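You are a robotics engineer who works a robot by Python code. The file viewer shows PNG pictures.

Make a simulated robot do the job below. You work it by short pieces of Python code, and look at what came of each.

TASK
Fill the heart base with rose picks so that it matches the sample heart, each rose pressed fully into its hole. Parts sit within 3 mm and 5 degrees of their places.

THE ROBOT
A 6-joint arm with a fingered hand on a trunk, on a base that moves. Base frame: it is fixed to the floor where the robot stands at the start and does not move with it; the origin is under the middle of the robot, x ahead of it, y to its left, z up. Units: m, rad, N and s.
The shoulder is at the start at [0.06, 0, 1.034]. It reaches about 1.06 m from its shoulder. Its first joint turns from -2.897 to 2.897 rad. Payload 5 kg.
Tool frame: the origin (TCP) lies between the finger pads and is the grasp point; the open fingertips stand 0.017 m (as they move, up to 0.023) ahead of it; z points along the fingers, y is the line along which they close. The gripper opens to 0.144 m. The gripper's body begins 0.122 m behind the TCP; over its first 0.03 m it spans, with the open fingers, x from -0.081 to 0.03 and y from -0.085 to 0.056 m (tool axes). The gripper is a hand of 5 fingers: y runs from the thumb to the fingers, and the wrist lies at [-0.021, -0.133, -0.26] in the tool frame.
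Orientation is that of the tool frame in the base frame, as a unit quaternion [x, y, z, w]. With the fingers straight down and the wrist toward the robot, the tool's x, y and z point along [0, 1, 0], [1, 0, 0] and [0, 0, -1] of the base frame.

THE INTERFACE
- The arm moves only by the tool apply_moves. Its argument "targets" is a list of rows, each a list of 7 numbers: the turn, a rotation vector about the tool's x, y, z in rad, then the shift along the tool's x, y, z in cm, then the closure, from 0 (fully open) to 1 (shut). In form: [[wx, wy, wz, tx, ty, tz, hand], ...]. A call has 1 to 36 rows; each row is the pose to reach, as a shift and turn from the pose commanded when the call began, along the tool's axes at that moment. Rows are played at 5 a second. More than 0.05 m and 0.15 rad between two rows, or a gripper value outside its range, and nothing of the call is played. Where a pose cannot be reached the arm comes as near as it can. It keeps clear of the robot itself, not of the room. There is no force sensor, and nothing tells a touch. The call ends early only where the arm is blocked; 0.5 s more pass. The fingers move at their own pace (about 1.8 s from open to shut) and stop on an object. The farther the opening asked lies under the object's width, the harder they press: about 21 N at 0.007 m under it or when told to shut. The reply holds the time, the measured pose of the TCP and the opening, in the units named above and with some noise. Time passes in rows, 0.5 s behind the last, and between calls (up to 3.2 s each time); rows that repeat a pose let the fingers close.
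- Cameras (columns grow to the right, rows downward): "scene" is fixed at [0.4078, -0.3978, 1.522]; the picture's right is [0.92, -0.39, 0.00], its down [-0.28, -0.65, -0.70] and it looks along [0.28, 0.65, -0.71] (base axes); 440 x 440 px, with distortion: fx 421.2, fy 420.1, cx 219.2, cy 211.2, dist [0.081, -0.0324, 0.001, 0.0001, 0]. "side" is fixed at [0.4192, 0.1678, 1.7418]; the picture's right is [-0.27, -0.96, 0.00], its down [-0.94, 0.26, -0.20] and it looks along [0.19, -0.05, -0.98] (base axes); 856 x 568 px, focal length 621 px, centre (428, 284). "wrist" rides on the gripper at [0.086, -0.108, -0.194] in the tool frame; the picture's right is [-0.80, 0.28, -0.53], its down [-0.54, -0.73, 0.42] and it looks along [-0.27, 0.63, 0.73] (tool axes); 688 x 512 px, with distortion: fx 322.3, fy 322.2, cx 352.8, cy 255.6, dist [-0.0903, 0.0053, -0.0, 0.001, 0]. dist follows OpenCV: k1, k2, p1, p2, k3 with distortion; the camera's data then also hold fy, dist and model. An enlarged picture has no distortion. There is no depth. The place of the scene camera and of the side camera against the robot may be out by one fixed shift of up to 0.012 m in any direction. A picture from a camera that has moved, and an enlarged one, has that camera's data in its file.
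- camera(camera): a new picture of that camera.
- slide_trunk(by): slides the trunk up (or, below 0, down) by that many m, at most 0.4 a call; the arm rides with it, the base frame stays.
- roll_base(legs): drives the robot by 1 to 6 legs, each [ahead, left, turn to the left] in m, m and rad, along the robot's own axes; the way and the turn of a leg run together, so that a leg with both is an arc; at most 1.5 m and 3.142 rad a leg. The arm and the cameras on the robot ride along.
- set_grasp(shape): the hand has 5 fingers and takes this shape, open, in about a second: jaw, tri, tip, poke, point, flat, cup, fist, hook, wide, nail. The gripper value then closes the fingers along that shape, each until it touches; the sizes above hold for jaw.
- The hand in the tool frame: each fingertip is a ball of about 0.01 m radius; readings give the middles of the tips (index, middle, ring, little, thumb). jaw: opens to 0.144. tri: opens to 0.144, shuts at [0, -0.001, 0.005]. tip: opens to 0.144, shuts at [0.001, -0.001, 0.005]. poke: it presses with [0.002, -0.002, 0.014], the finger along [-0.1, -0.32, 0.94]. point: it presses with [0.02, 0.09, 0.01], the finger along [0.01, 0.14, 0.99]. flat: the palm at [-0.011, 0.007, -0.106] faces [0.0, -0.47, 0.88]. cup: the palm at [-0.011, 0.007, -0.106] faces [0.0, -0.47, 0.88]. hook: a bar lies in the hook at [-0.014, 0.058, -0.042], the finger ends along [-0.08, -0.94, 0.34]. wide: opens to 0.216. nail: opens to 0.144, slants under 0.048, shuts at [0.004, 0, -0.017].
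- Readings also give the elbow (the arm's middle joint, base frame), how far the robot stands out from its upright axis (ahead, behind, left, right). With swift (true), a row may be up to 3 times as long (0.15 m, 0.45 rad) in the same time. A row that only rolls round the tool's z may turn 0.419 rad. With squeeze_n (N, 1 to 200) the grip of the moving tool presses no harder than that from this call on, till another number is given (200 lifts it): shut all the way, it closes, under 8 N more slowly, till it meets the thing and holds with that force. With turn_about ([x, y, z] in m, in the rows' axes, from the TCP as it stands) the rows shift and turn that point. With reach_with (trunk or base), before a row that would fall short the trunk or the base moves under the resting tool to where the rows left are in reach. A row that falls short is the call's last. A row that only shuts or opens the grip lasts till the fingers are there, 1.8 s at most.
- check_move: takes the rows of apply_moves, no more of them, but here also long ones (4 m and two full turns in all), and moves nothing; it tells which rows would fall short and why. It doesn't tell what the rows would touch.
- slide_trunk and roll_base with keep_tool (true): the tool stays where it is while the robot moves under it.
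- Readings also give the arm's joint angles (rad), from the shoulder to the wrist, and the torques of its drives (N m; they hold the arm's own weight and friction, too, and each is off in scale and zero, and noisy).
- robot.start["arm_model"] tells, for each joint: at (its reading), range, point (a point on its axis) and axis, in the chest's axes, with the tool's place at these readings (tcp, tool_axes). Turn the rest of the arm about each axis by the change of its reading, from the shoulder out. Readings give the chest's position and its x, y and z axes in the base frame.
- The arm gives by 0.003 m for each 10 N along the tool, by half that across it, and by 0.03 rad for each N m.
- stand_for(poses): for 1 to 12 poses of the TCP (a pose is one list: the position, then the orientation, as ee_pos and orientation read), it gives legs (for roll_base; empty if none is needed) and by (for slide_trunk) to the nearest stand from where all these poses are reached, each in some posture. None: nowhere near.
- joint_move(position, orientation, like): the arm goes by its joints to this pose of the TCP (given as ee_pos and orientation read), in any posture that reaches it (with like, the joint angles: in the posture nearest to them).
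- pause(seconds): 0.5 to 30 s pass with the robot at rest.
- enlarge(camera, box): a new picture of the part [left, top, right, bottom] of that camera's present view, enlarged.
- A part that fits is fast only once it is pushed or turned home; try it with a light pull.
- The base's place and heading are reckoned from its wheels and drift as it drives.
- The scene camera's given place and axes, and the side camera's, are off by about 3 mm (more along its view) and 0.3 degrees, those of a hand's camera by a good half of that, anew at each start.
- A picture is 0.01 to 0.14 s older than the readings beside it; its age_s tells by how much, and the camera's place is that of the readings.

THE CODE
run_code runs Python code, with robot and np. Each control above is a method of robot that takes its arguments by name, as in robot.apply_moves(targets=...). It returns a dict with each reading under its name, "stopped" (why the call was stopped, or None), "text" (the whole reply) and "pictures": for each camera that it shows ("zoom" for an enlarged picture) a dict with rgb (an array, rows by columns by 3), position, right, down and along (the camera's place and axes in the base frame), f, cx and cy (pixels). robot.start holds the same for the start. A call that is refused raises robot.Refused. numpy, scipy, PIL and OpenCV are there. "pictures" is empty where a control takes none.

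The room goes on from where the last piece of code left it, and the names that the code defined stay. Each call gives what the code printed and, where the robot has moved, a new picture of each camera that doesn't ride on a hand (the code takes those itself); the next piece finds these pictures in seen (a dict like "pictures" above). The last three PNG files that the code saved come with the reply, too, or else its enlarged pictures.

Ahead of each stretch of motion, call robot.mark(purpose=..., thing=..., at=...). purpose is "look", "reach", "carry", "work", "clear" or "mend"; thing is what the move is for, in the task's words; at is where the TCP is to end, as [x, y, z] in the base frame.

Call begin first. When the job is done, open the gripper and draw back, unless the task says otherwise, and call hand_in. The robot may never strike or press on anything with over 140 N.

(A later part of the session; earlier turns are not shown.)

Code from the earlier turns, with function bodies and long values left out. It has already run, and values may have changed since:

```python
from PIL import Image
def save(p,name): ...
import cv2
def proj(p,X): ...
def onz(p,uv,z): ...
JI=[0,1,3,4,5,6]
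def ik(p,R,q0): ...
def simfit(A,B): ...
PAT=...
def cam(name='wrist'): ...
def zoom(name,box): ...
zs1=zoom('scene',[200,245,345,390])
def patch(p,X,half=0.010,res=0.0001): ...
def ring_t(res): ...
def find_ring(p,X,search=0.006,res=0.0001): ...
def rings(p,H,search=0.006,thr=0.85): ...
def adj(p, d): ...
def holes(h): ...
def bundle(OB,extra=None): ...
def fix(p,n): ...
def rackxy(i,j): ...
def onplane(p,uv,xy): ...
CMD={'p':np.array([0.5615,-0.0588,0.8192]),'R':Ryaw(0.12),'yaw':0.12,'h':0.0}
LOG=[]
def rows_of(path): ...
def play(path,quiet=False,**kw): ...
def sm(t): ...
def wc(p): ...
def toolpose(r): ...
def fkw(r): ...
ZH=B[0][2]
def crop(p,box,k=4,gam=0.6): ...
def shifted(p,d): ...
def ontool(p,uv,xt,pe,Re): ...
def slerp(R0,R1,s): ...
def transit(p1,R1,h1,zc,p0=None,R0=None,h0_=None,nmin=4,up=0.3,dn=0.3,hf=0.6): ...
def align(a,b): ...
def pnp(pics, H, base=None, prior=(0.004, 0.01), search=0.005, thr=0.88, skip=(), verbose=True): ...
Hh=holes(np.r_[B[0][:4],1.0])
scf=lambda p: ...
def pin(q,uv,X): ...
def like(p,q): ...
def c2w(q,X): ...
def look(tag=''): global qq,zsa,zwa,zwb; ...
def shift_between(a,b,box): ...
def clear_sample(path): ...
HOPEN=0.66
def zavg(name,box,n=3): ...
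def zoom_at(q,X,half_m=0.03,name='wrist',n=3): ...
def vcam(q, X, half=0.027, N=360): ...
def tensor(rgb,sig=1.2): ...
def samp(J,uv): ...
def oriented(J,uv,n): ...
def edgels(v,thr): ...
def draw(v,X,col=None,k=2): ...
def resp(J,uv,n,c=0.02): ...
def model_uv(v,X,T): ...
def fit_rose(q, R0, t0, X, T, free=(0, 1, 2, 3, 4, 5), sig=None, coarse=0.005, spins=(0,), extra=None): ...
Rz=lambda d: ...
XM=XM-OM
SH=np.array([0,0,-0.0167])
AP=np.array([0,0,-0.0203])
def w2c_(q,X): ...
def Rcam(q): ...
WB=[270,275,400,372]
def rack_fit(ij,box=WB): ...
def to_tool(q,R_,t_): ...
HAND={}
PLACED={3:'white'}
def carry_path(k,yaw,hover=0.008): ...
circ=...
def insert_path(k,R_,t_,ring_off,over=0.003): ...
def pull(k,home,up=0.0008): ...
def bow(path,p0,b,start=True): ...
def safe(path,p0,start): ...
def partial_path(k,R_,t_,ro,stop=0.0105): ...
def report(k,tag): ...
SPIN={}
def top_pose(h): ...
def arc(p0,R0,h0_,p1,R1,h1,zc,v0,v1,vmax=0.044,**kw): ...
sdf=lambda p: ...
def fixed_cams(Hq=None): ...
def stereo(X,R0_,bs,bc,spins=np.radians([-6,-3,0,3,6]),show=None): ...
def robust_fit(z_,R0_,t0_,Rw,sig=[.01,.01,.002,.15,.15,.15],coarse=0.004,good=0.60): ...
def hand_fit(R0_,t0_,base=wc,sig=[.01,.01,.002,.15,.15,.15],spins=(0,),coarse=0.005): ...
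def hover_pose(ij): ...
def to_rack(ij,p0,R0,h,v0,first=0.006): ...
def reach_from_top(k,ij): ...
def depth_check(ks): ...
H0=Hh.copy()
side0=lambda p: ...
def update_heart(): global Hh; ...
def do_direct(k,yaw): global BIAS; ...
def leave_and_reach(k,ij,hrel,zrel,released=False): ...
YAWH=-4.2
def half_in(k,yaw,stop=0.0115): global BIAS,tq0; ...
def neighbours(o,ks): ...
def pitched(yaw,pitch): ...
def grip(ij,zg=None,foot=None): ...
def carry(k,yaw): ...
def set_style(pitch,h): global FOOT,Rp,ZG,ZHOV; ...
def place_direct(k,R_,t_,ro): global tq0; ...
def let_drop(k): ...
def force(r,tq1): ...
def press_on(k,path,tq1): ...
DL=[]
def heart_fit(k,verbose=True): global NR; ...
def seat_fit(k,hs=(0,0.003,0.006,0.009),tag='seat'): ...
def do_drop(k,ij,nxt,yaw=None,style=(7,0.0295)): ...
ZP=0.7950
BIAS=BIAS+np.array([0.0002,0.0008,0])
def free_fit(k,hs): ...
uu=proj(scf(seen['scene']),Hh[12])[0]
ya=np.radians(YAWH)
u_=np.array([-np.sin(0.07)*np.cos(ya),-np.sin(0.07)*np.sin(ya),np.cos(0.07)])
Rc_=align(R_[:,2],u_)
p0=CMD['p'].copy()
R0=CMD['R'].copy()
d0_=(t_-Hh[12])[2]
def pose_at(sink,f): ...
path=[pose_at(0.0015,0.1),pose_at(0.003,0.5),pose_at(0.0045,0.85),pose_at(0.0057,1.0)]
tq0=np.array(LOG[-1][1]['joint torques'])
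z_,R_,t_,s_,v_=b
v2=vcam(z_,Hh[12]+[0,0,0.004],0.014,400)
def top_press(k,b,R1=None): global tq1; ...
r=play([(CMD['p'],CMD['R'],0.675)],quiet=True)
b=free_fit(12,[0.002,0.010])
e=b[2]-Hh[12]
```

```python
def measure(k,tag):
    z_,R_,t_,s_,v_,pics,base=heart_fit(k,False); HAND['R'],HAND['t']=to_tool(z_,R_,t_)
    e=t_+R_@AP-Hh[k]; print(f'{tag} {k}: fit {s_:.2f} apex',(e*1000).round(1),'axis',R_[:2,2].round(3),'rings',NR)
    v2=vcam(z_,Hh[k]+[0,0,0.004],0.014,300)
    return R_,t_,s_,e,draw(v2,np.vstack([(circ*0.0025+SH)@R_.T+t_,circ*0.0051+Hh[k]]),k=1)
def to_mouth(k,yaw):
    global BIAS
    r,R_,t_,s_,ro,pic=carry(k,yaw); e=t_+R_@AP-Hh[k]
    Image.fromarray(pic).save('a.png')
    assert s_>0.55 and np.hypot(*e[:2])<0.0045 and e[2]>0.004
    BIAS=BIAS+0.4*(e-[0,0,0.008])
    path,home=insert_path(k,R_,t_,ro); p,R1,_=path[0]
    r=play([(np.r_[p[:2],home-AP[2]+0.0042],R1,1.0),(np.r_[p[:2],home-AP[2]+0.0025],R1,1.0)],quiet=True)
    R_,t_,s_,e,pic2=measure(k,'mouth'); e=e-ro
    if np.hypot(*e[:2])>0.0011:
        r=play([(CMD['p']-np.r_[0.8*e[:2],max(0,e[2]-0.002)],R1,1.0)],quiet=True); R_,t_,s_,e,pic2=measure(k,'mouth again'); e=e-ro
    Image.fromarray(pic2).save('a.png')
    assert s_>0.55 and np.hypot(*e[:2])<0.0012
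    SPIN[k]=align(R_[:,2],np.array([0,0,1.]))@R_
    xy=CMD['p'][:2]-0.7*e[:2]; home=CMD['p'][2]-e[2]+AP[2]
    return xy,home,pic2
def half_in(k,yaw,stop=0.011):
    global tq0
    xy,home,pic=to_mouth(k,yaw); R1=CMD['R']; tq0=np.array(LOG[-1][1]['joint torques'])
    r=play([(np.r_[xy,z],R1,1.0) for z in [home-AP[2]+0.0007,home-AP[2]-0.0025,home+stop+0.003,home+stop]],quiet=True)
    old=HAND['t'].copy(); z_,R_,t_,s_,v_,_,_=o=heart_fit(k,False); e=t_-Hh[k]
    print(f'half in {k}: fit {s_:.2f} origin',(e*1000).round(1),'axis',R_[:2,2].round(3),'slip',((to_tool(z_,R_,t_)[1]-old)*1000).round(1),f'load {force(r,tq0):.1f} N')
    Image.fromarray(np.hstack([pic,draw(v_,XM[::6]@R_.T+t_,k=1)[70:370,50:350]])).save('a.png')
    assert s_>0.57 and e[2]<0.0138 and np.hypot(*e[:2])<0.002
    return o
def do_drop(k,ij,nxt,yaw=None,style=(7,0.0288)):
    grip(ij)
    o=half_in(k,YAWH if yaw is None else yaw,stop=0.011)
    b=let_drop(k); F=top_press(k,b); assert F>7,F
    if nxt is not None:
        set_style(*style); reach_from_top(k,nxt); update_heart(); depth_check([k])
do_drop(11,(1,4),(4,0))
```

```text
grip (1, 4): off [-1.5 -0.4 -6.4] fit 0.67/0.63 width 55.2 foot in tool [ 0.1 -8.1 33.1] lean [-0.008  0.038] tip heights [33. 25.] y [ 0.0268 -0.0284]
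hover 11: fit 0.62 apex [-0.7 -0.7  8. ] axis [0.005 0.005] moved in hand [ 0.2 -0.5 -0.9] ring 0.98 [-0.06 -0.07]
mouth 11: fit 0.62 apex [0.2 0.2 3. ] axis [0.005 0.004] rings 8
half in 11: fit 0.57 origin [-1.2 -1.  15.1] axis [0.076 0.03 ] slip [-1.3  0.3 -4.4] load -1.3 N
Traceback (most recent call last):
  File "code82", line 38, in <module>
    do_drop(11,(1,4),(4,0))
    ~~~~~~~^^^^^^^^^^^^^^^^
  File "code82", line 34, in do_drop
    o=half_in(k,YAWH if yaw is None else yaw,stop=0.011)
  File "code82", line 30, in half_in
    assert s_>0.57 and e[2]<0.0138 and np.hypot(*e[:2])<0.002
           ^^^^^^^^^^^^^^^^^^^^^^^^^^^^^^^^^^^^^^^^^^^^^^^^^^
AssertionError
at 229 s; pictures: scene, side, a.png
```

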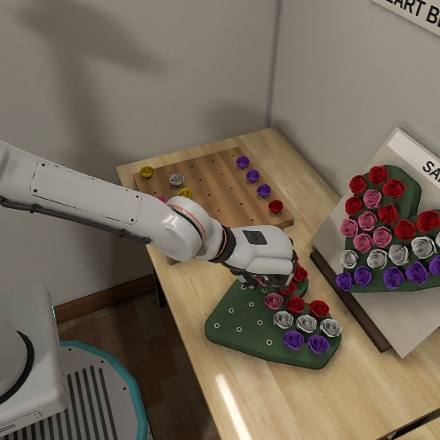

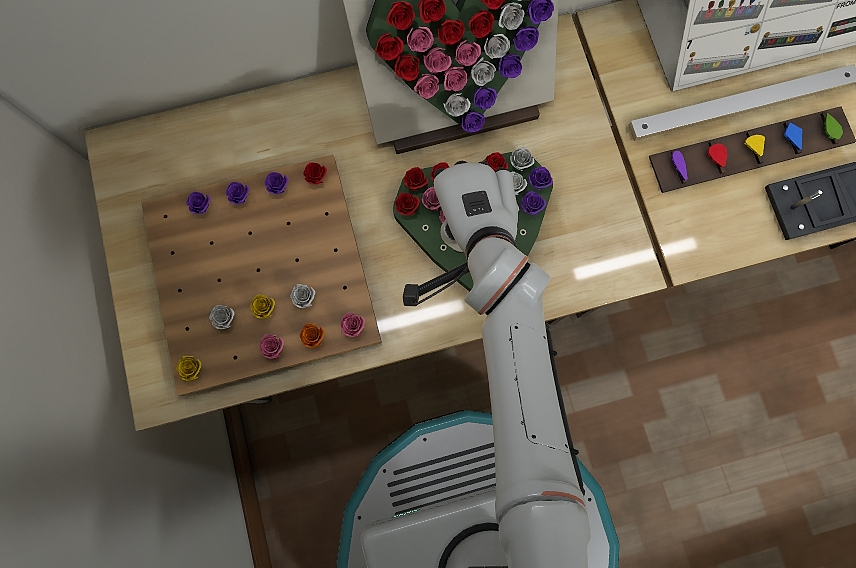

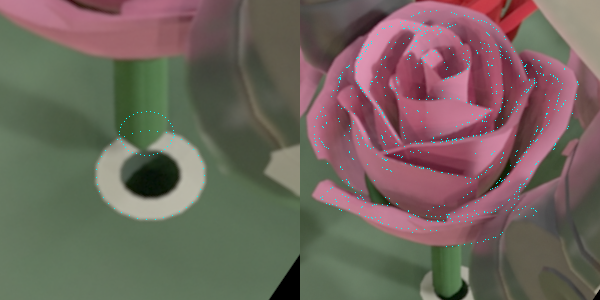

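```python
b=free_fit(11,[0.015,0.018,0.021]); z_,R_,t_,s_,v_=b
print('apex',(t_+R_@AP-Hh[11])*1000,'in tool',to_tool(z_,R_,t_)[1]*1000,'was',HAND['t']*1000)
for c,rr in LOG[-5:]: print(c['p'],rr['time_s'],rr['finger_gap'],rr['fingertips'][0],rr['fingertips'][4],np.array(rr['joint angles'])[JI],np.array(rr['joint torques'])[JI])
v2=vcam(z_,Hh[11]+[0,0,0.004],0.014,400)
Image.fromarray(np.hstack([draw(v_,XM[::6]@R_.T+t_,k=1),draw(v2,np.vstack([(circ*0.0025+SH)@R_.T+t_,circ*0.0051+Hh[11]]),k=1)])).save('a.png')
uu=proj(scf(seen['scene']),Hh[11])[0]; save(zavg('scene',[uu[0]-25,uu[1]-35,uu[0]+25,uu[1]+15]),'b.png')
```

```text
0.015 0.646 [-0.5  1.1 19. ] [-0.02  0.03]
0.018 0.645 [-0.3  1.  18.9] [-0.024  0.033]
0.021 0.645 [-0.3  1.  18.9] [-0.024  0.033]
apex [-0.0713  0.4747 -1.259 ] in tool [ 1.0559 -7.1043 23.8746] was [ 0.3136 -8.6192 32.1357]
[0.6454 0.5037 0.7862] 220.8 0.0484 [-0.0005, 0.0342, 0.0053] [0.0004, -0.0366, 0.0043] [-0.644  0.14   1.981 -0.604  0.347  0.562] [  1.16 -34.92 -15.85  -0.49  -1.91   0.16]
[0.6442 0.5034 0.7802] 223.0 0.0374 [-0.0006, 0.0268, 0.0053] [0.0, -0.0284, 0.0045] [-0.646  0.143  1.991 -0.628  0.335  0.595] [  0.81 -34.1  -15.83  -0.57  -1.76   0.07]
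[0.7041 0.0464 0.8064] 226.9 0.0373 [-0.0006, 0.0268, 0.0053] [0.0, -0.0284, 0.0045] [ 0.253 -0.028  2.135  0.405  0.304 -0.67 ] [ -0.02 -27.89 -16.32   0.61  -1.77   0.07]
[0.7047 0.047  0.8009] 227.8 0.0373 [-0.0006, 0.0268, 0.0053] [0.0, -0.0284, 0.0045] [ 0.25  -0.017  2.14   0.428  0.29  -0.682] [  0.31 -28.47 -16.76   0.39  -1.73   0.21]
[0.7045 0.0468 0.7886] 229.1 0.0366 [-0.0004, 0.0264, 0.0054] [0.0, -0.0276, 0.0031] [ 0.251 -0.003  2.157  0.503  0.258 -0.745] [  0.61 -29.23 -16.48   0.52  -1.72   0.17]
at 229 s; pictures: a.png, b.png
```

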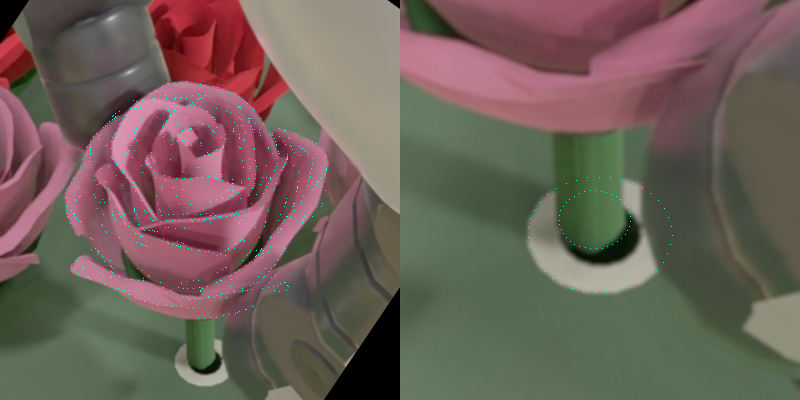

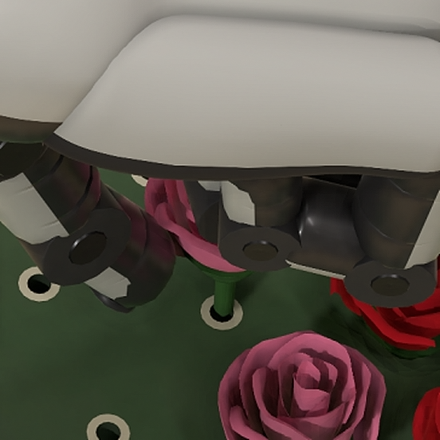

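```python
def sight(q,k,hs,lean=np.zeros(2)):
    # sideways offset of the stem from its hole, across this camera's line of sight
    n=np.r_[(Hh[k]-q['position'])[:2],0]; n/=np.linalg.norm(n); ri=np.cross(n,[0,0,1.])
    a=np.arange(-0.009,0.009001,0.00005); hh=np.arange(0.022,-0.009,-0.00005)
    A_,H_=np.meshgrid(a,hh); Pw=Hh[k]+A_.ravel()[:,None]*ri+H_.ravel()[:,None]*np.array([0,0,1.])
    uv=proj(q,Pw).astype(np.float32); im=cv2.remap(np.asarray(q['rgb'],np.float32),uv[:,0].reshape(A_.shape),uv[:,1].reshape(A_.shape),cv2.INTER_LINEAR)
    Lg=cv2.GaussianBlur(np.log(im+10),(0,0),3); G=np.gradient(Lg,axis=1)
    def pair(rows,w,rng=0.003):
        g=np.sqrt((cv2.blur(G,(1,15))[rows]**2).sum(2)); g=(g/(g+0.01)).mean(0); c=np.arange(-rng,rng,0.00002); best=None
        for ww in w:
            s=np.sqrt(np.interp(c-ww,a,g)*np.interp(c+ww,a,g))
            if best is None or s.max()>best[1]: best=(c[s.argmax()],s.max(),ww,s.max()-np.median(s))
        return best
    rows=(hh>hs+0.001)&(hh<hs+0.0055); st=pair(rows,[0.0024,0.0025,0.0026])
    off=st[0]-(lean@ri[:2])*0.00325
    # ring: symmetry of its lower half
    wht=im.min(2); lo=wht[(hh<0.0005)&(hh>-0.007)]; thr=0.5*(np.percentile(lo,97)+np.percentile(lo,20)); cs=[]
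    for row in wht[(hh<0.0)&(hh>-0.004)]:
        ii=np.nonzero(row>thr)[0]
        if len(ii)>10: cs.append(((a[ii[0]]+a[ii[-1]])/2,(a[ii[-1]]-a[ii[0]])/2))
    rc,rw=(np.median(cs,0) if cs else (0,0))
    if not(0.0043<rw<0.0054 and abs(rc)<0.0008): rc=0.0
    pic=(np.clip(im/255,0,1)**0.55*255).astype(np.uint8); X=lambda v:int(round((v+0.009)/0.00005)); Y=lambda v:int(round((0.022-v)/0.00005))
    for sgn in(-1,1):
        cv2.line(pic,(X(st[0]+sgn*st[2]),Y(hs+0.001)),(X(st[0]+sgn*st[2]),Y(hs+0.0055)),(0,255,255),1); cv2.line(pic,(X(rc+sgn*0.0051),Y(0.001)),(X(rc+sgn*0.0051),Y(-0.001)),(255,0,255),1)
    return ri[:2],off-rc,st[3],rc,cv2.resize(pic,None,fx=0.6,fy=0.6,interpolation=cv2.INTER_AREA)
def scene_cam():
    d2=pnp([zavg('scene',[200,245,350,395],2)],Hh,SCB,prior=(0.0007,0.0007),skip=tuple(PLACED),verbose=False); return lambda p:adj(SCB(p),d2)
d_sc0=pnp([zs1],H0,scf,verbose=False); SCB=lambda p:adj(scf(p),d_sc0)
def two_sights(k,z_,R_,t_):
    hs=(t_+R_@SH-Hh[k])[2]; bc=scene_cam()
    qw_=like(zoom_at(like(cam(),z_),Hh[k]+[0,0,0.006],0.02,'wrist',3),z_)
    qs_=bc(zoom_at(bc(robot.start['pictures']['scene']),Hh[k]+[0,0,0.006],0.025,'scene',4))
    S1=sight(qw_,k,hs,R_[:2,2]); S2=sight(qs_,k,hs,R_[:2,2])
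    e=np.linalg.solve(np.array([S1[0],S2[0]]),[S1[1],S2[1]])
    print('   sights: wrist %.2f (q %.2f, ring %.2f) scene %.2f (q %.2f, ring %.2f)'%(S1[1]*1e3,S1[2],S1[3]*1e3,S2[1]*1e3,S2[2],S2[3]*1e3),'->',(e*1000).round(2),'model',((t_+R_@SH-Hh[k])[:2]*1000).round(2))
    return e,S1,S2,np.hstack([S1[4],S2[4]])
e,S1,S2,pic=two_sights(11,z_,R_,t_); Image.fromarray(pic).save('a.png')
print([(rr['finger_gap']) for (c0,_),(c,rr) in zip(LOG,LOG[1:]) if c['h']==1.0 and c0['h']==HOPEN])
```

```text
sights: wrist -0.72 (q 0.43, ring 0.00) scene 0.36 (q 0.39, ring 0.25) -> [0.68 0.39] model [-0.14  0.58]
[0.0349, 0.0337, 0.0337, 0.0333, 0.0321, 0.0384, 0.0334, 0.0397, 0.0336, 0.0344, 0.0341, 0.0361, 0.0349, 0.0374]
at 229 s; pictures: a.png
```

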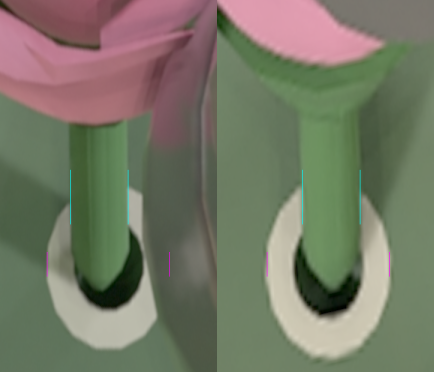

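```python
robot.mark(purpose='mend',thing='pink rose pick',at=list(map(float,CMD['p']-[0.003,0,0.005])))
p=CMD['p']-np.r_[e,0]+[0,0,0.0005]
r=play([(p,CMD['R'],1.0),(p,CMD['R'],1.0)],squeeze_n=14)
b=free_fit(11,[0.019]); z_,R_,t_,s_,v_=b; print('in tool',to_tool(z_,R_,t_)[1]*1000)
e,S1,S2,pic=two_sights(11,z_,R_,t_); Image.fromarray(pic).save('a.png')
```

```text
t=230.1 cmd=[0.7039 0.0464 0.7891] err=[-1.  -2.  -0.2] rot=[ 4.3  0.5 -7.2] gap=0.0343 idx=[-0.0004, 0.0264, 0.0054] th=[-0.0011, -0.0256, 0.0039] stop=None
0.019 0.643 [-0.9 -0.1 19.5] [-0.032  0.041]
in tool [ 0.348  -6.7706 23.9773]
   sights: wrist 0.48 (q 0.39, ring 0.02) scene 0.71 (q 0.39, ring 0.25) -> [ 0.31 -0.83] model [-0.32 -0.78]
at 230 s; pictures: scene, side, a.png
```

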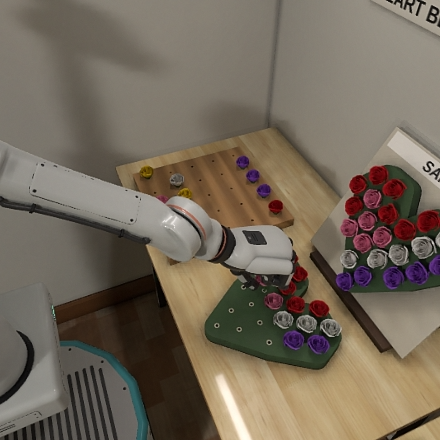

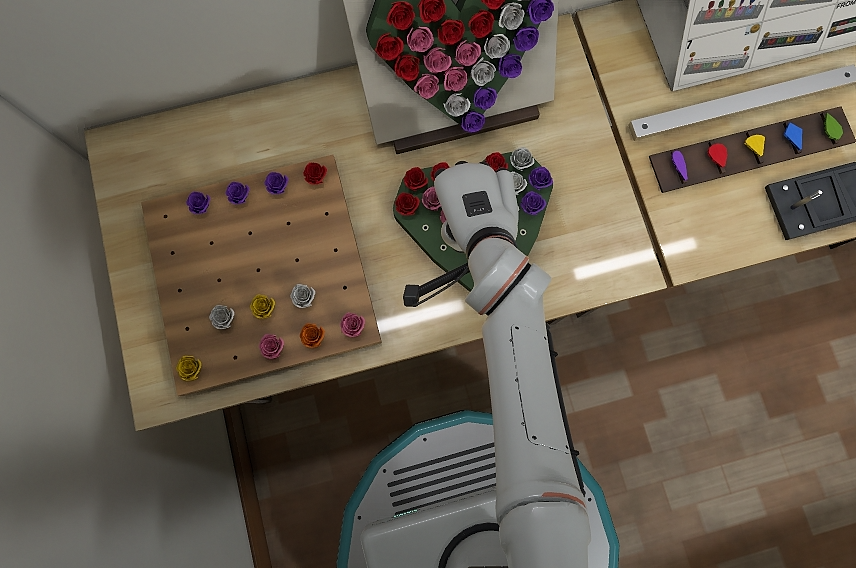

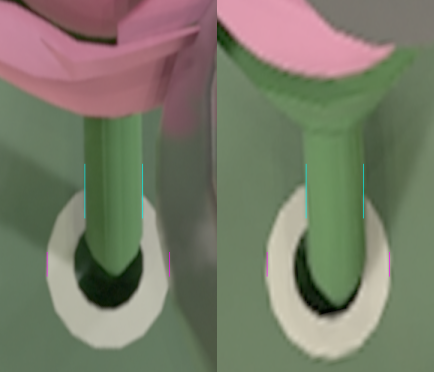

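```python
HAND['R'],HAND['t']=to_tool(z_,R_,t_)
Rc_=align(R_[:,2],u_); p0=CMD['p']-np.r_[0.65*e,0]; R0=CMD['R'].copy(); d0_=(t_-Hh[11])[2]-0.001
path=[pose_at(0.0005,0.0),pose_at(0.0025,0.1),pose_at(0.004,0.5),pose_at(0.0055,0.85),pose_at(0.0065,1.0)]
tq0=np.array(LOG[-1][1]['joint torques'])
r=play(path); print(force(r,tq0),(fkw(r)[0]-CMD['p'])*1000)
b=free_fit(11,[0.013,0.018]); z_,R_,t_,s_,v_=b
print('in tool',to_tool(z_,R_,t_)[1]*1000,'was',HAND['t']*1000)
v2=vcam(z_,Hh[11]+[0,0,0.004],0.014,400)
Image.fromarray(np.hstack([draw(v_,XM[::6]@R_.T+t_,k=1),draw(v2,circ*0.0051+Hh[11],k=1)])).save('a.png')
```

```text
t=231.4 cmd=[0.7025 0.0454 0.7826] err=[-0.8 -0.6  0.8] rot=[-1.3  0.4 -7.3] gap=0.0339 idx=[-0.0013, 0.0247, 0.0054] th=[-0.0009, -0.0269, 0.0039] stop=None
2.7007985836336457 [-1.6241 -0.9184  0.2998]
0.013 0.647 [-1.7  0.9 13.6] [-0.071  0.018]
0.018 0.648 [-1.7  0.9 13.6] [-0.072  0.019]
in tool [ 0.1547 -6.8076 23.9726] was [ 0.348  -6.7706 23.9773]
at 231 s; pictures: scene, side, a.png
```

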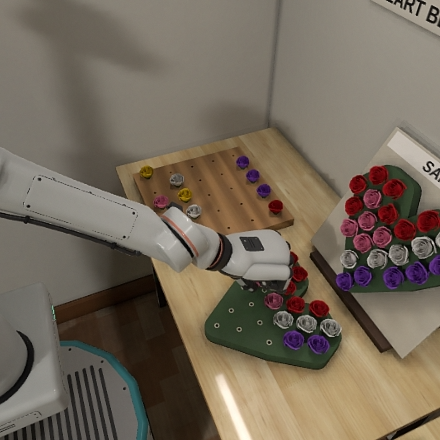

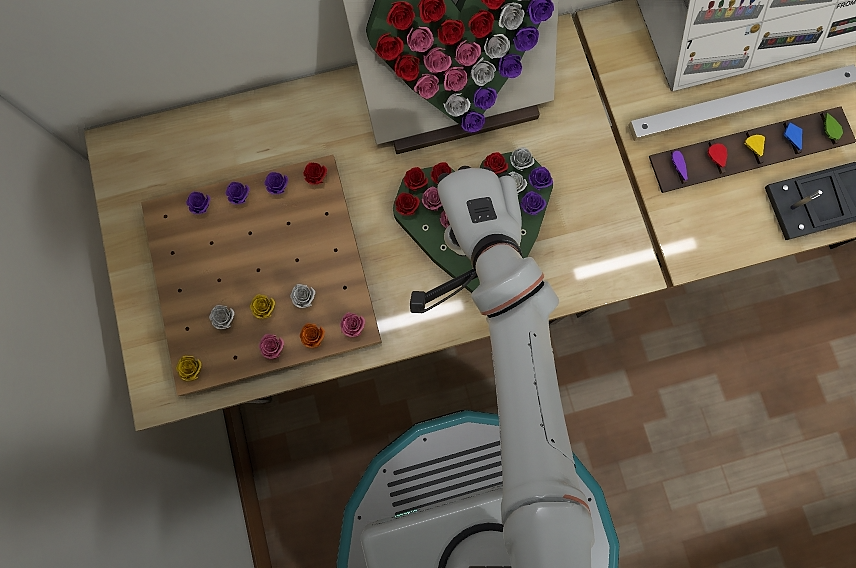

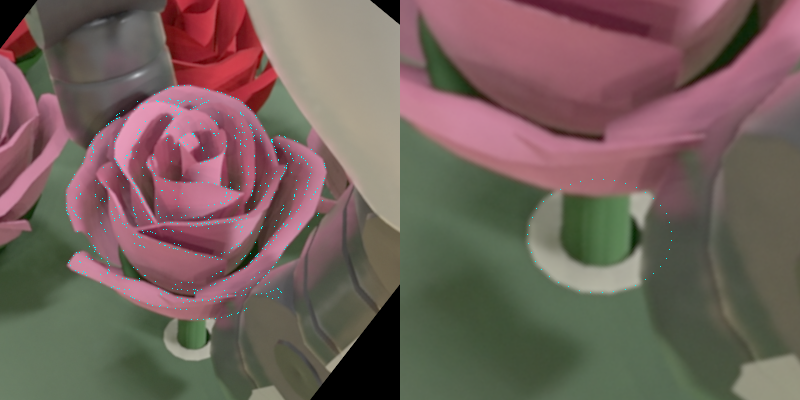

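```python
r=play([(CMD['p'],CMD['R'],0.675)],quiet=True); b=free_fit(11,[0.002]); e=b[2]-Hh[11]
Image.fromarray(draw(b[4],XM[::6]@b[1].T+b[2],k=1)).save('a.png')
assert b[3]>0.55 and e[2]<0.005 and np.hypot(*e[:2])<0.0025
F=top_press(11,b,pitched(YAWH,7))
set_style(6,0.029); reach_from_top(11,(4,0)); update_heart(); depth_check([11])
def measure(k,tag):
    z_,R_,t_,s_,v_,pics,base=heart_fit(k,False); HAND['R'],HAND['t']=to_tool(z_,R_,t_)
    e=t_+R_@AP-Hh[k]; print(f'{tag} {k}: fit {s_:.2f} apex',(e*1000).round(1),'axis',R_[:2,2].round(3),'rings',NR,'gap',LOG[-1][1]['finger_gap'])
    e2,S1,S2,pic=two_sights(k,z_,R_,t_)
    em=e[:2]+MB
    if S1[2]>0.25 and S2[2]>0.25 and np.linalg.norm(e2-em)<0.0013: e[:2]=e2
    elif S1[2]>0.25 and abs(S1[1]-S1[0]@em)<0.001: e[:2]=em+S1[0]*(S1[1]-S1[0]@em); print('   scene sight not used')
    else: e[:2]=em; print('   sights not used')
    return R_,t_,s_,e,pic
MB=np.array([0.0007,-0.0001])
def to_mouth(k,yaw):
    global BIAS
    r,R_,t_,s_,ro,pic=carry(k,yaw); e=t_+R_@AP-Hh[k]
    Image.fromarray(pic).save('a.png')
    assert s_>0.55 and np.hypot(*e[:2])<0.0045 and e[2]>0.004
    BIAS=BIAS+0.4*(e+np.r_[MB,0]-[0,0,0.008])
    path,home=insert_path(k,R_,t_,ro-np.r_[MB,0]); p,R1,_=path[0]
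    r=play([(np.r_[p[:2],home-AP[2]+0.0042],R1,1.0),(np.r_[p[:2],home-AP[2]+0.0025],R1,1.0)],quiet=True)
    R_,t_,s_,e,pic2=measure(k,'mouth')
    if np.hypot(*e[:2])>0.0011:
        r=play([(CMD['p']-np.r_[0.7*e[:2],max(0,e[2]-0.002)],R1,1.0)],quiet=True); R_,t_,s_,e,pic2=measure(k,'mouth again')
    Image.fromarray(pic2).save('a.png')
    assert s_>0.55 and np.hypot(*e[:2])<0.0012
    SPIN[k]=align(R_[:,2],np.array([0,0,1.]))@R_
    xy=CMD['p'][:2]-0.7*e[:2]; home=CMD['p'][2]-e[2]+AP[2]
    return xy,home,pic2
def half_in(k,yaw,stop=0.011):
    global tq0
    xy,home,pic=to_mouth(k,yaw); R1=CMD['R']; tq0=np.array(LOG[-1][1]['joint torques'])
    r=play([(np.r_[xy,z],R1,1.0) for z in [home-AP[2]+0.0007,home-AP[2]-0.0025,home+stop+0.003,home+stop]],quiet=True)
    old=HAND['t'].copy(); z_,R_,t_,s_,v_,_,_=o=heart_fit(k,False); e=t_-Hh[k]
    print(f'half in {k}: fit {s_:.2f} origin',(e*1000).round(1),'axis',R_[:2,2].round(3),'slip',((to_tool(z_,R_,t_)[1]-old)*1000).round(1),f'load {force(r,tq0):.1f} N')
    Image.fromarray(np.hstack([pic,draw(v_,XM[::6]@R_.T+t_,k=1)[28:400]])).save('a.png')
    assert s_>0.58 and e[2]<0.0138 and np.hypot(*e[:2])<0.0022
    return o
def let_drop(k):
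    r=play([(CMD['p'],CMD['R'],0.675)],quiet=True); b=seat_fit(k,hs=(0.001,0.006,0.012),tag='let go')
    e=b[2]-Hh[k]; assert b[3]>0.55 and e[2]<0.005 and np.hypot(*e[:2])<0.0025,'did not slide down'
    return b
def do_drop(k,ij,nxt,yaw=None,style=(6,0.029)):
    grip(ij); print('   gap',LOG[-1][1]['finger_gap'])
    o=half_in(k,YAWH if yaw is None else yaw,stop=0.011)
    b=let_drop(k); F=top_press(k,b); assert F>7,F
    if nxt is not None:
        set_style(*style); reach_from_top(k,nxt); update_heart(); depth_check([k])
```

```text
0.002 0.679 [-2.   0.9  6.7] [-0.095  0.028]
Traceback (most recent call last):
  File "code87", line 4, in <module>
    assert b[3]>0.55 and e[2]<0.005 and np.hypot(*e[:2])<0.0025
           ^^^^^^^^^^^^^^^^^^^^^^^^^^^^^^^^^^^^^^^^^^^^^^^^^^^^
AssertionError
at 233 s; pictures: scene, side, a.png
```

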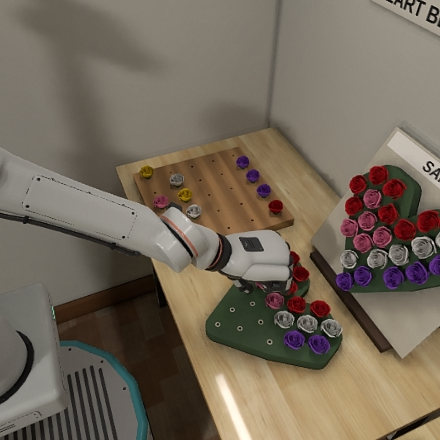

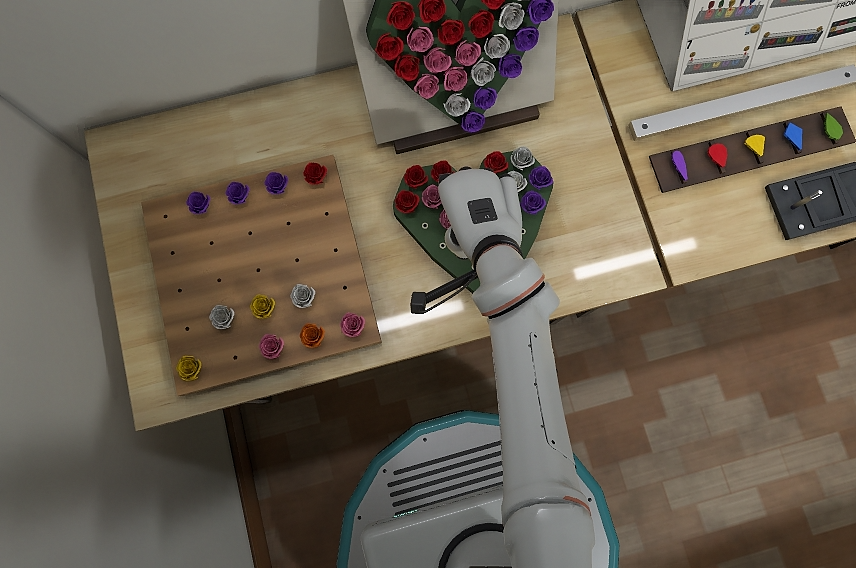

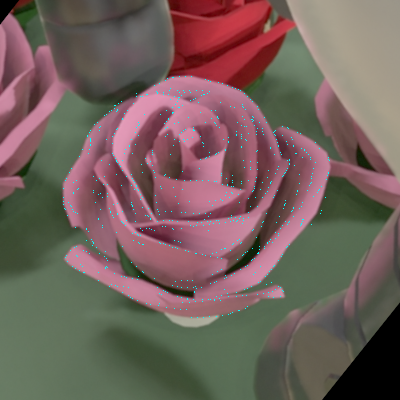

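```python
assert 11 in PLACED and abs(CMD['p'][1]-0.243)<0.01
do_drop(10,(4,0),(4,3))
```

```text
Traceback (most recent call last):
  File "code88", line 2, in <module>
    assert 11 in PLACED and abs(CMD['p'][1]-0.243)<0.01
           ^^^^^^^^^^^^^^^^^^^^^^^^^^^^^^^^^^^^^^^^^^^^
AssertionError
at 233 s; pictures: none, as the robot has not moved
```

```python
def update_heart(search=0.008):
    global Hh
    zs_=side0(zavg('side',[380,135,570,315],2)); zc_=SCB(zavg('scene',[200,245,350,395],2)); idx=[];Y=[]
    for z_ in (zs_,zc_):
        for i,uv in rings(z_,Hh,search,0.9).items():
            if i not in PLACED: idx.append(i); Y.append(onz(z_,uv,ZH)[0])
    Y=np.array(Y)
    if len(set(idx))<2:
        if len(idx): Hh=Hh+np.r_[(Y-Hh[idx]).mean(0)[:2],0]
        print('heart: holes seen',idx,((Hh-H0).mean(0)[:2]*1000).round(1)); return
    a=H0[idx,0]+1j*H0[idx,1]; b=Y[:,0]+1j*Y[:,1]
    s=np.vdot(a-a.mean(),b-b.mean()); s/=abs(s); c=b.mean()+s*(H0[:,0]+1j*H0[:,1]-a.mean())
    Hh=np.c_[c.real,c.imag,H0[:,2]]
    print('heart moved',((Hh-H0).mean(0)[:2]*1000).round(1),'turned',np.degrees(np.angle(s)).round(2),'n',len(idx),'res',(np.abs(c[idx]-b).max()*1000).round(2))
update_heart()
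b=free_fit(11,[0.006]); z_,R_,t_,s_,v_=b; Rq,tq=to_tool(z_,R_,t_); rr=LOG[-1][1]
print('foot in tool',tq*1000,'tips in rose',[(Rq.T@(np.array(rr['fingertips'][i])-tq)*1000).round(1) for i in (0,4)],rr['finger_gap'])
save({'rgb':z_['rgb']},'a.png')
```

```text
heart moved [2.7 0.6] turned -0.56 n 8 res 0.09
0.006 0.679 [-2.   0.9  6.7] [-0.096  0.03 ]
foot in tool [ 0.69   -3.9972 31.5107] tips in rose [array([32. ,  7.2, 30. ]), array([-31.4, -10.6,  24.4])] 0.0481
at 233 s; pictures: a.png
```

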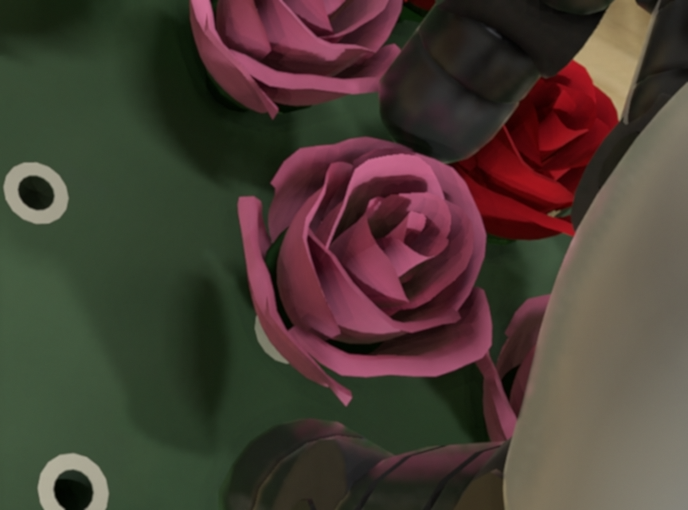

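```python
tq1=np.array(LOG[-1][1]['joint torques']); R=CMD['R']; R1=pitched(YAWH,7); h0_=CMD['h']
foot=CMD['p']+R@tq; base_xy=(foot-R1@np.array([0,-0.004,0.021]))[:2]
top_xy=base_xy+0.035*R_[:2,2]; ax_xy=base_xy+[0.0008,-0.0004]
robot.mark(purpose='mend',thing='pink rose pick',at=list(map(float,np.r_[ax_xy,ZP])))
path=[(np.r_[CMD['p'][:2],0.797],slerp(R,R1,0.2),h0_),(np.r_[top_xy,0.814],R1,h0_),(np.r_[top_xy,0.814],R1,1.0),(np.r_[top_xy,0.808],R1,1.0),(np.r_[top_xy,0.8055],R1,1.0),(np.r_[0.5*(top_xy+ax_xy),0.8045],R1,1.0),(np.r_[ax_xy,0.803],R1,1.0),(np.r_[ax_xy,0.801],R1,1.0)]
r=play(path); print(force(r,tq1),(fkw(r)[0]-CMD['p'])*1000)
b=free_fit(11,[0.001,0.005]); Image.fromarray(draw(b[4],XM[::6]@b[1].T+b[2],k=1)).save('a.png')
```

```text
t=237.1 cmd=[0.707  0.0463 0.801 ] err=[ 0.2  0.4 -1.3] rot=[-4.9  2.  -7.8] gap=0.0003 idx=[0.002, 0.0057, 0.0055] th=[0.0003, -0.0095, 0.0039] stop=None
-2.1758746270893266 [-0.9495  0.1866  0.0906]
0.001 0.389 [-2.8  1.2  1. ] [ 0.045 -0.023]
0.005 0.368 [ 0.8 -1.1  0.8] [-0.069  0.044]
at 237 s; pictures: scene, side, a.png
```

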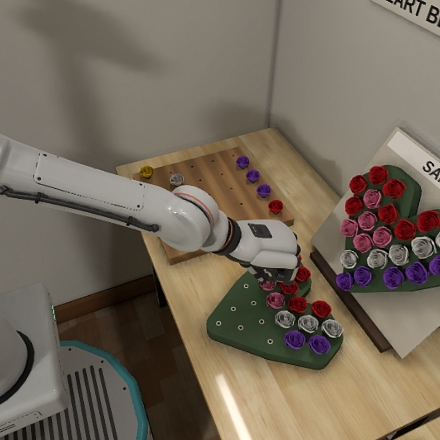

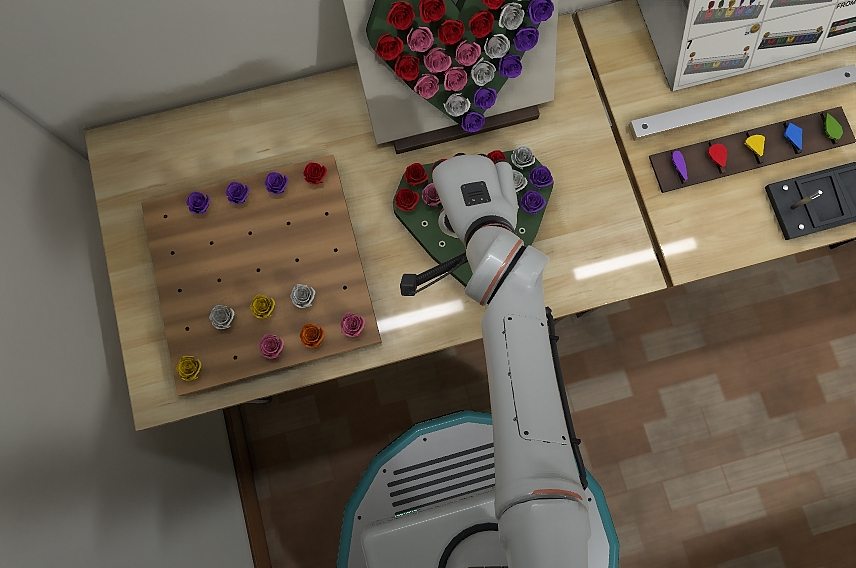

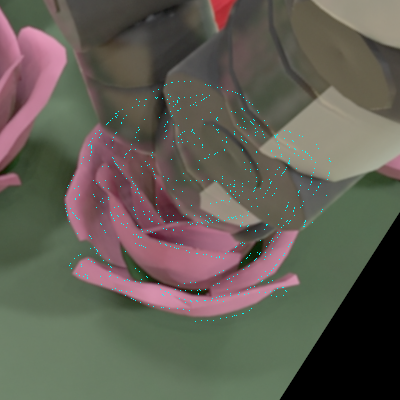

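```python
Hprev=Hh.copy(); update_heart(); dxy=(Hh-Hprev)[11,:2]; print(dxy*1000)
tq1=np.array(LOG[-1][1]['joint torques'])
robot.mark(purpose='work',thing='pink rose pick',at=list(map(float,np.r_[ax_xy+dxy,ZP])))
F=press_on(11,[(np.r_[ax_xy+dxy,0.7995],R1,1.0),(np.r_[ax_xy+dxy,ZP],R1,1.0)],tq1)
set_style(6,0.029); reach_from_top(11,(4,0)); update_heart(); depth_check([11,5,6,12,4,0,1])
save(zoom('side',[380,135,570,315]),'a.png')
```

```text
heart moved [5.  0.3] turned -1.31 n 10 res 0.13
[ 2.8865 -0.2937]
top press 11: 18.2 N fk [-0.4 -0.5  6.2] t 238.0
heart moved [5.  0.3] turned -1.28 n 15 res 0.14
stereo 11 [-0.16 -0.37 -1.02] 0.13 [0.75 0.61]
stereo 5 [-0.17 -0.39 -0.82] 0.11 [0.75 0.6 ]
stereo 6 [-0.11 -0.2  -1.17] 0.13 [0.73 0.56]
stereo 12 [-0.11 -0.41 -1.05] 0.11 [0.75 0.65]
stereo 4 [-0.08 -0.62 -0.83] 0.11 [0.14 0.61]
stereo 0 [-0.18 -0.32 -0.9 ] 0.17 [0.69 0.56]
stereo 1 [-0.19 -0.24 -0.89] 0.15 [0.73 0.58]
at 241 s; pictures: scene, side, a.png
```

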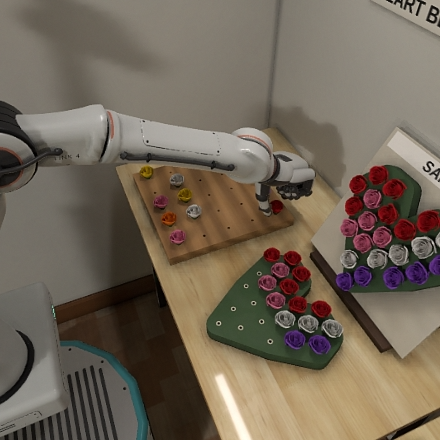

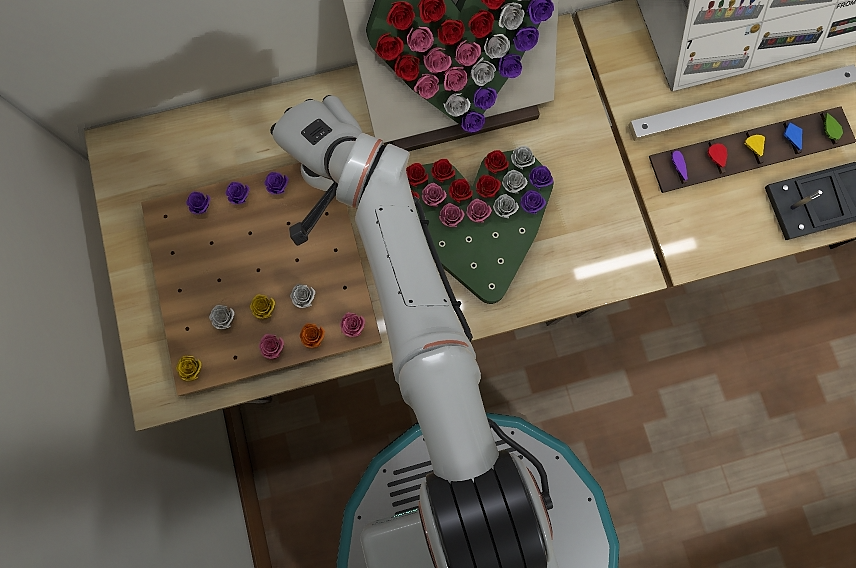

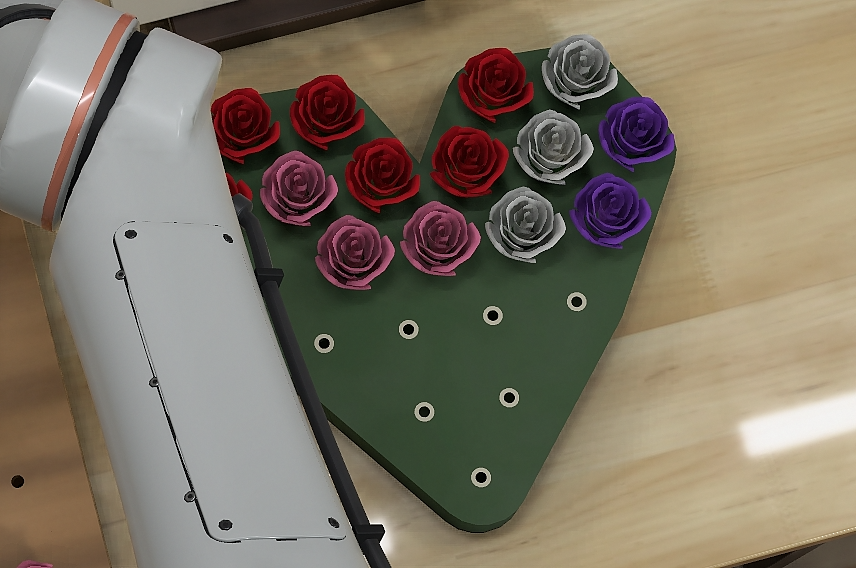

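```python
def fixed_cams(Hq=None): return side0,SCB
def heart_yaw(): v=Hh[4]-Hh[9]; return np.degrees(np.arctan2(v[1],v[0]))-90
MB=np.array([0.0007,-0.0001])
def measure(k,tag):
    z_,R_,t_,s_,v_,pics,base=heart_fit(k,False); HAND['R'],HAND['t']=to_tool(z_,R_,t_)
    e=t_+R_@AP-Hh[k]; print(f'{tag} {k}: fit {s_:.2f} apex',(e*1000).round(1),'axis',R_[:2,2].round(3),'rings',NR,'gap',LOG[-1][1]['finger_gap'])
    e2,S1,S2,pic=two_sights(k,z_,R_,t_)
    em=e[:2]+MB
    if S1[2]>0.25 and S2[2]>0.25 and np.linalg.norm(e2-em)<0.0013: e[:2]=e2
    elif S1[2]>0.25 and abs(S1[1]-S1[0]@em)<0.001: e[:2]=em+S1[0]*(S1[1]-S1[0]@em); print('   scene sight not used')
    else: e[:2]=em; print('   sights not used')
    return R_,t_,s_,e,pic
def to_mouth(k,yaw):
    global BIAS
    r,R_,t_,s_,ro,pic=carry(k,yaw); e=t_+R_@AP-Hh[k]
    Image.fromarray(pic).save('a.png')
    assert s_>0.55 and np.hypot(*e[:2])<0.0045 and e[2]>0.004
    BIAS=BIAS+0.4*(e+np.r_[MB,0]-[0,0,0.008])
    path,home=insert_path(k,R_,t_,ro-np.r_[MB,0]); p,R1,_=path[0]
    r=play([(np.r_[p[:2],home-AP[2]+0.0042],R1,1.0),(np.r_[p[:2],home-AP[2]+0.0025],R1,1.0)],quiet=True)
    R_,t_,s_,e,pic2=measure(k,'mouth')
    if np.hypot(*e[:2])>0.0011:
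        r=play([(CMD['p']-np.r_[0.7*e[:2],max(0,e[2]-0.002)],R1,1.0)],quiet=True); R_,t_,s_,e,pic2=measure(k,'mouth again')
    Image.fromarray(pic2).save('a.png')
    assert s_>0.55 and np.hypot(*e[:2])<0.0012
    SPIN[k]=align(R_[:,2],np.array([0,0,1.]))@R_
    xy=CMD['p'][:2]-0.7*e[:2]; home=CMD['p'][2]-e[2]+AP[2]
    return xy,home,pic2
def half_in(k,yaw,stop=0.011):
    global tq0
    xy,home,pic=to_mouth(k,yaw); R1=CMD['R']; tq0=np.array(LOG[-1][1]['joint torques'])
    r=play([(np.r_[xy,z],R1,1.0) for z in [home-AP[2]+0.0007,home-AP[2]-0.0025,home+stop+0.003,home+stop]],quiet=True)
    old=HAND['t'].copy(); z_,R_,t_,s_,v_,_,_=o=heart_fit(k,False); e=t_-Hh[k]
    print(f'half in {k}: fit {s_:.2f} origin',(e*1000).round(1),'axis',R_[:2,2].round(3),'slip',((to_tool(z_,R_,t_)[1]-old)*1000).round(1),f'load {force(r,tq0):.1f} N')
    Image.fromarray(np.hstack([pic,draw(v_,XM[::6]@R_.T+t_,k=1)[28:400]])).save('a.png')
    assert s_>0.58 and e[2]<0.0138 and np.hypot(*e[:2])<0.0022
    return o
def let_drop(k):
    r=play([(CMD['p'],CMD['R'],0.68)],quiet=True); b=seat_fit(k,hs=(0.001,0.006,0.012),tag='let go')
    e=b[2]-Hh[k]; assert b[3]>0.55 and e[2]<0.0045 and np.hypot(*e[:2])<0.0025,'did not slide down'
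    return b
def do_drop(k,ij,nxt,yaw=None,style=(6,0.029)):
    grip(ij); print('   gap',LOG[-1][1]['finger_gap'])
    o=half_in(k,heart_yaw() if yaw is None else yaw,stop=0.0115)
    b=let_drop(k); F=top_press(k,b); assert F>7,F
    if nxt is not None:
        set_style(*style); reach_from_top(k,nxt); update_heart(); depth_check([k])
ZP=0.7955; print(heart_yaw())
do_drop(10,(4,0),(4,3))
```

```text
-5.684304905072523
grip (4, 0): off [ 0.1  0.5 -6.8] fit 0.67/0.61 width 53.6 foot in tool [-0.4 -6.1 34.2] lean [0.    0.027] tip heights [33.1 27.3] y [ 0.0267 -0.0269]
   gap 0.0363
hover 10: fit 0.63 apex [0.8 0.2 6.3] axis [-0.002 -0.001] moved in hand [ 0.6 -0.2 -0.2] ring 0.98 [-0.06 -0.1 ]
mouth 10: fit 0.62 apex [-0.9  0.4  2.9] axis [-0.004 -0.004] rings 7 gap 0.0363
   sights: wrist -0.21 (q 0.44, ring 0.05) scene -0.56 (q 0.36, ring 0.30) -> [-0.32  0.54] model [-0.88  0.42]
half in 10: fit 0.60 origin [-1.   0.2 11.8] axis [-0.016  0.001] slip [ 0.   0.3 -0.2] load 3.4 N
let go 10: fit 0.64 origin [-0.3 -0.   0.9] axis [-0.003  0.004] gap 0.0473
top press 10: 11.9 N fk [-0.9  0.   4.6] t 252.4
heart moved [5.1 0.3] turned -1.29 n 14 res 0.14
stereo 10 [-0.18 -0.38 -0.84] 0.06 [0.72 0.58]
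at 256 s; pictures: scene, side, a.png
```

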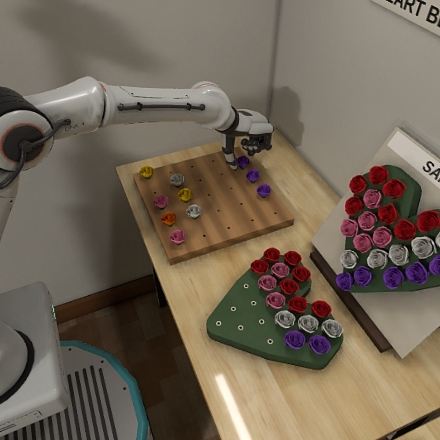

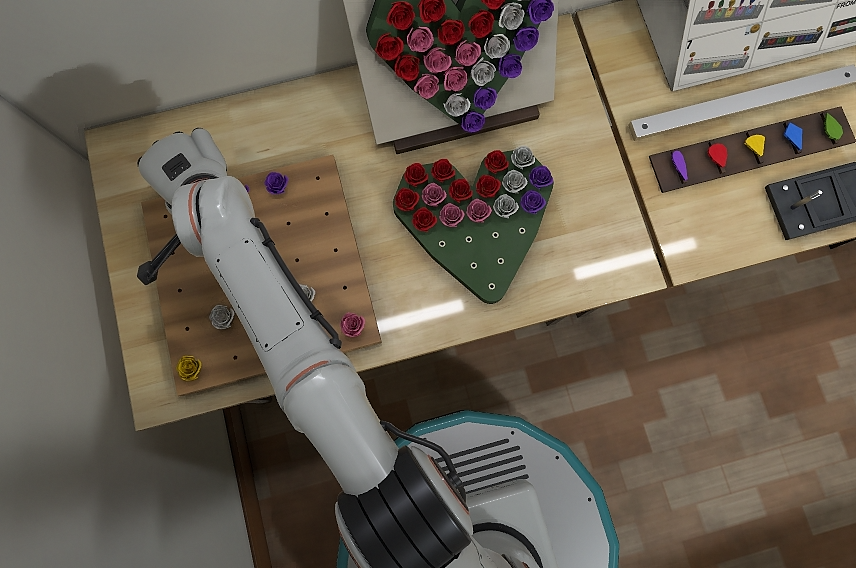

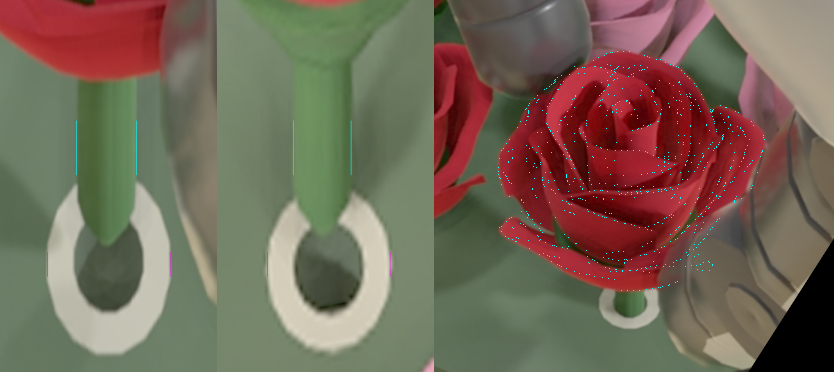

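```python
do_drop(18,(4,3),(1,1))
do_drop(17,(1,1),(0,2))
```

```text
grip (4, 3): off [ 0.7  1.2 -6.5] fit 0.70/0.66 width 54.0 foot in tool [ 1.7 -8.  32.5] lean [-0.006  0.042] tip heights [30.6 25.7] y [ 0.0259 -0.028 ]
   gap 0.0346
hover 18: fit 0.64 apex [ 0.3 -0.4  8.5] axis [-0.011  0.005] moved in hand [-0.4  0.6  0.4] ring 0.98 [-0.07 -0.06]
mouth 18: fit 0.63 apex [-0.7  0.5  1.9] axis [-0.01   0.005] rings 6 gap 0.0345
   sights: wrist -0.23 (q 0.41, ring 0.02) scene -1.84 (q 0.37, ring 0.27) -> [-1.3   1.34] model [-0.76  0.49]
   scene sight not used
half in 18: fit 0.64 origin [-0.7 -0.1 12.3] axis [-0.017  0.008] slip [-0.   0.2 -0.1] load -1.2 N
let go 18: fit 0.65 origin [-0.6  0.3  1.5] axis [-0.008  0.002] gap 0.0456
top press 18: 15.6 N fk [ 0.2 -1.   6. ] t 269.4
heart moved [5.1 0.3] turned -1.28 n 12 res 0.12
stereo 18 [-0.26 -0.41 -0.92] 0.07 [0.72 0.62]
grip (1, 1): off [ 0.4 -0.4 -7.2] fit 0.65/0.61 width 54.8 foot in tool [ 1.  -8.2 32.9] lean [-0.012  0.035] tip heights [31.2 25.4] y [ 0.0257 -0.0291]
   gap 0.0337
hover 17: fit 0.62 apex [-0.6  1.3  7.5] axis [-0.003  0.007] moved in hand [-0.1  0.1  0.3] ring 0.94 [-0.12 -0.08]
mouth 17: fit 0.62 apex [-0.9  0.4  3.3] axis [-0.    -0.001] rings 5 gap 0.0328
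   sights: wrist -0.24 (q 0.45, ring 0.10) scene 0.27 (q 0.40, ring 0.22) -> [0.35 0.03] model [-0.88  0.38]
half in 17: fit 0.63 origin [-1.6  0.3 11.4] axis [ 0.005 -0.006] slip [ 0.2 -0.3 -0.4] load -0.7 N
let go 17: fit 0.67 origin [-1.6  1.1  2.7] axis [ 0.006 -0.004] gap 0.0479
top press 17: 15.1 N fk [-0.3 -1.5  6.1] t 284.9
heart moved [5.1 0.3] turned -1.26 n 10 res 0.12
stereo 17 [-0.17 -0.41 -1.25] 0.13 [0.75 0.62]
at 289 s; pictures: scene, side, a.png
```

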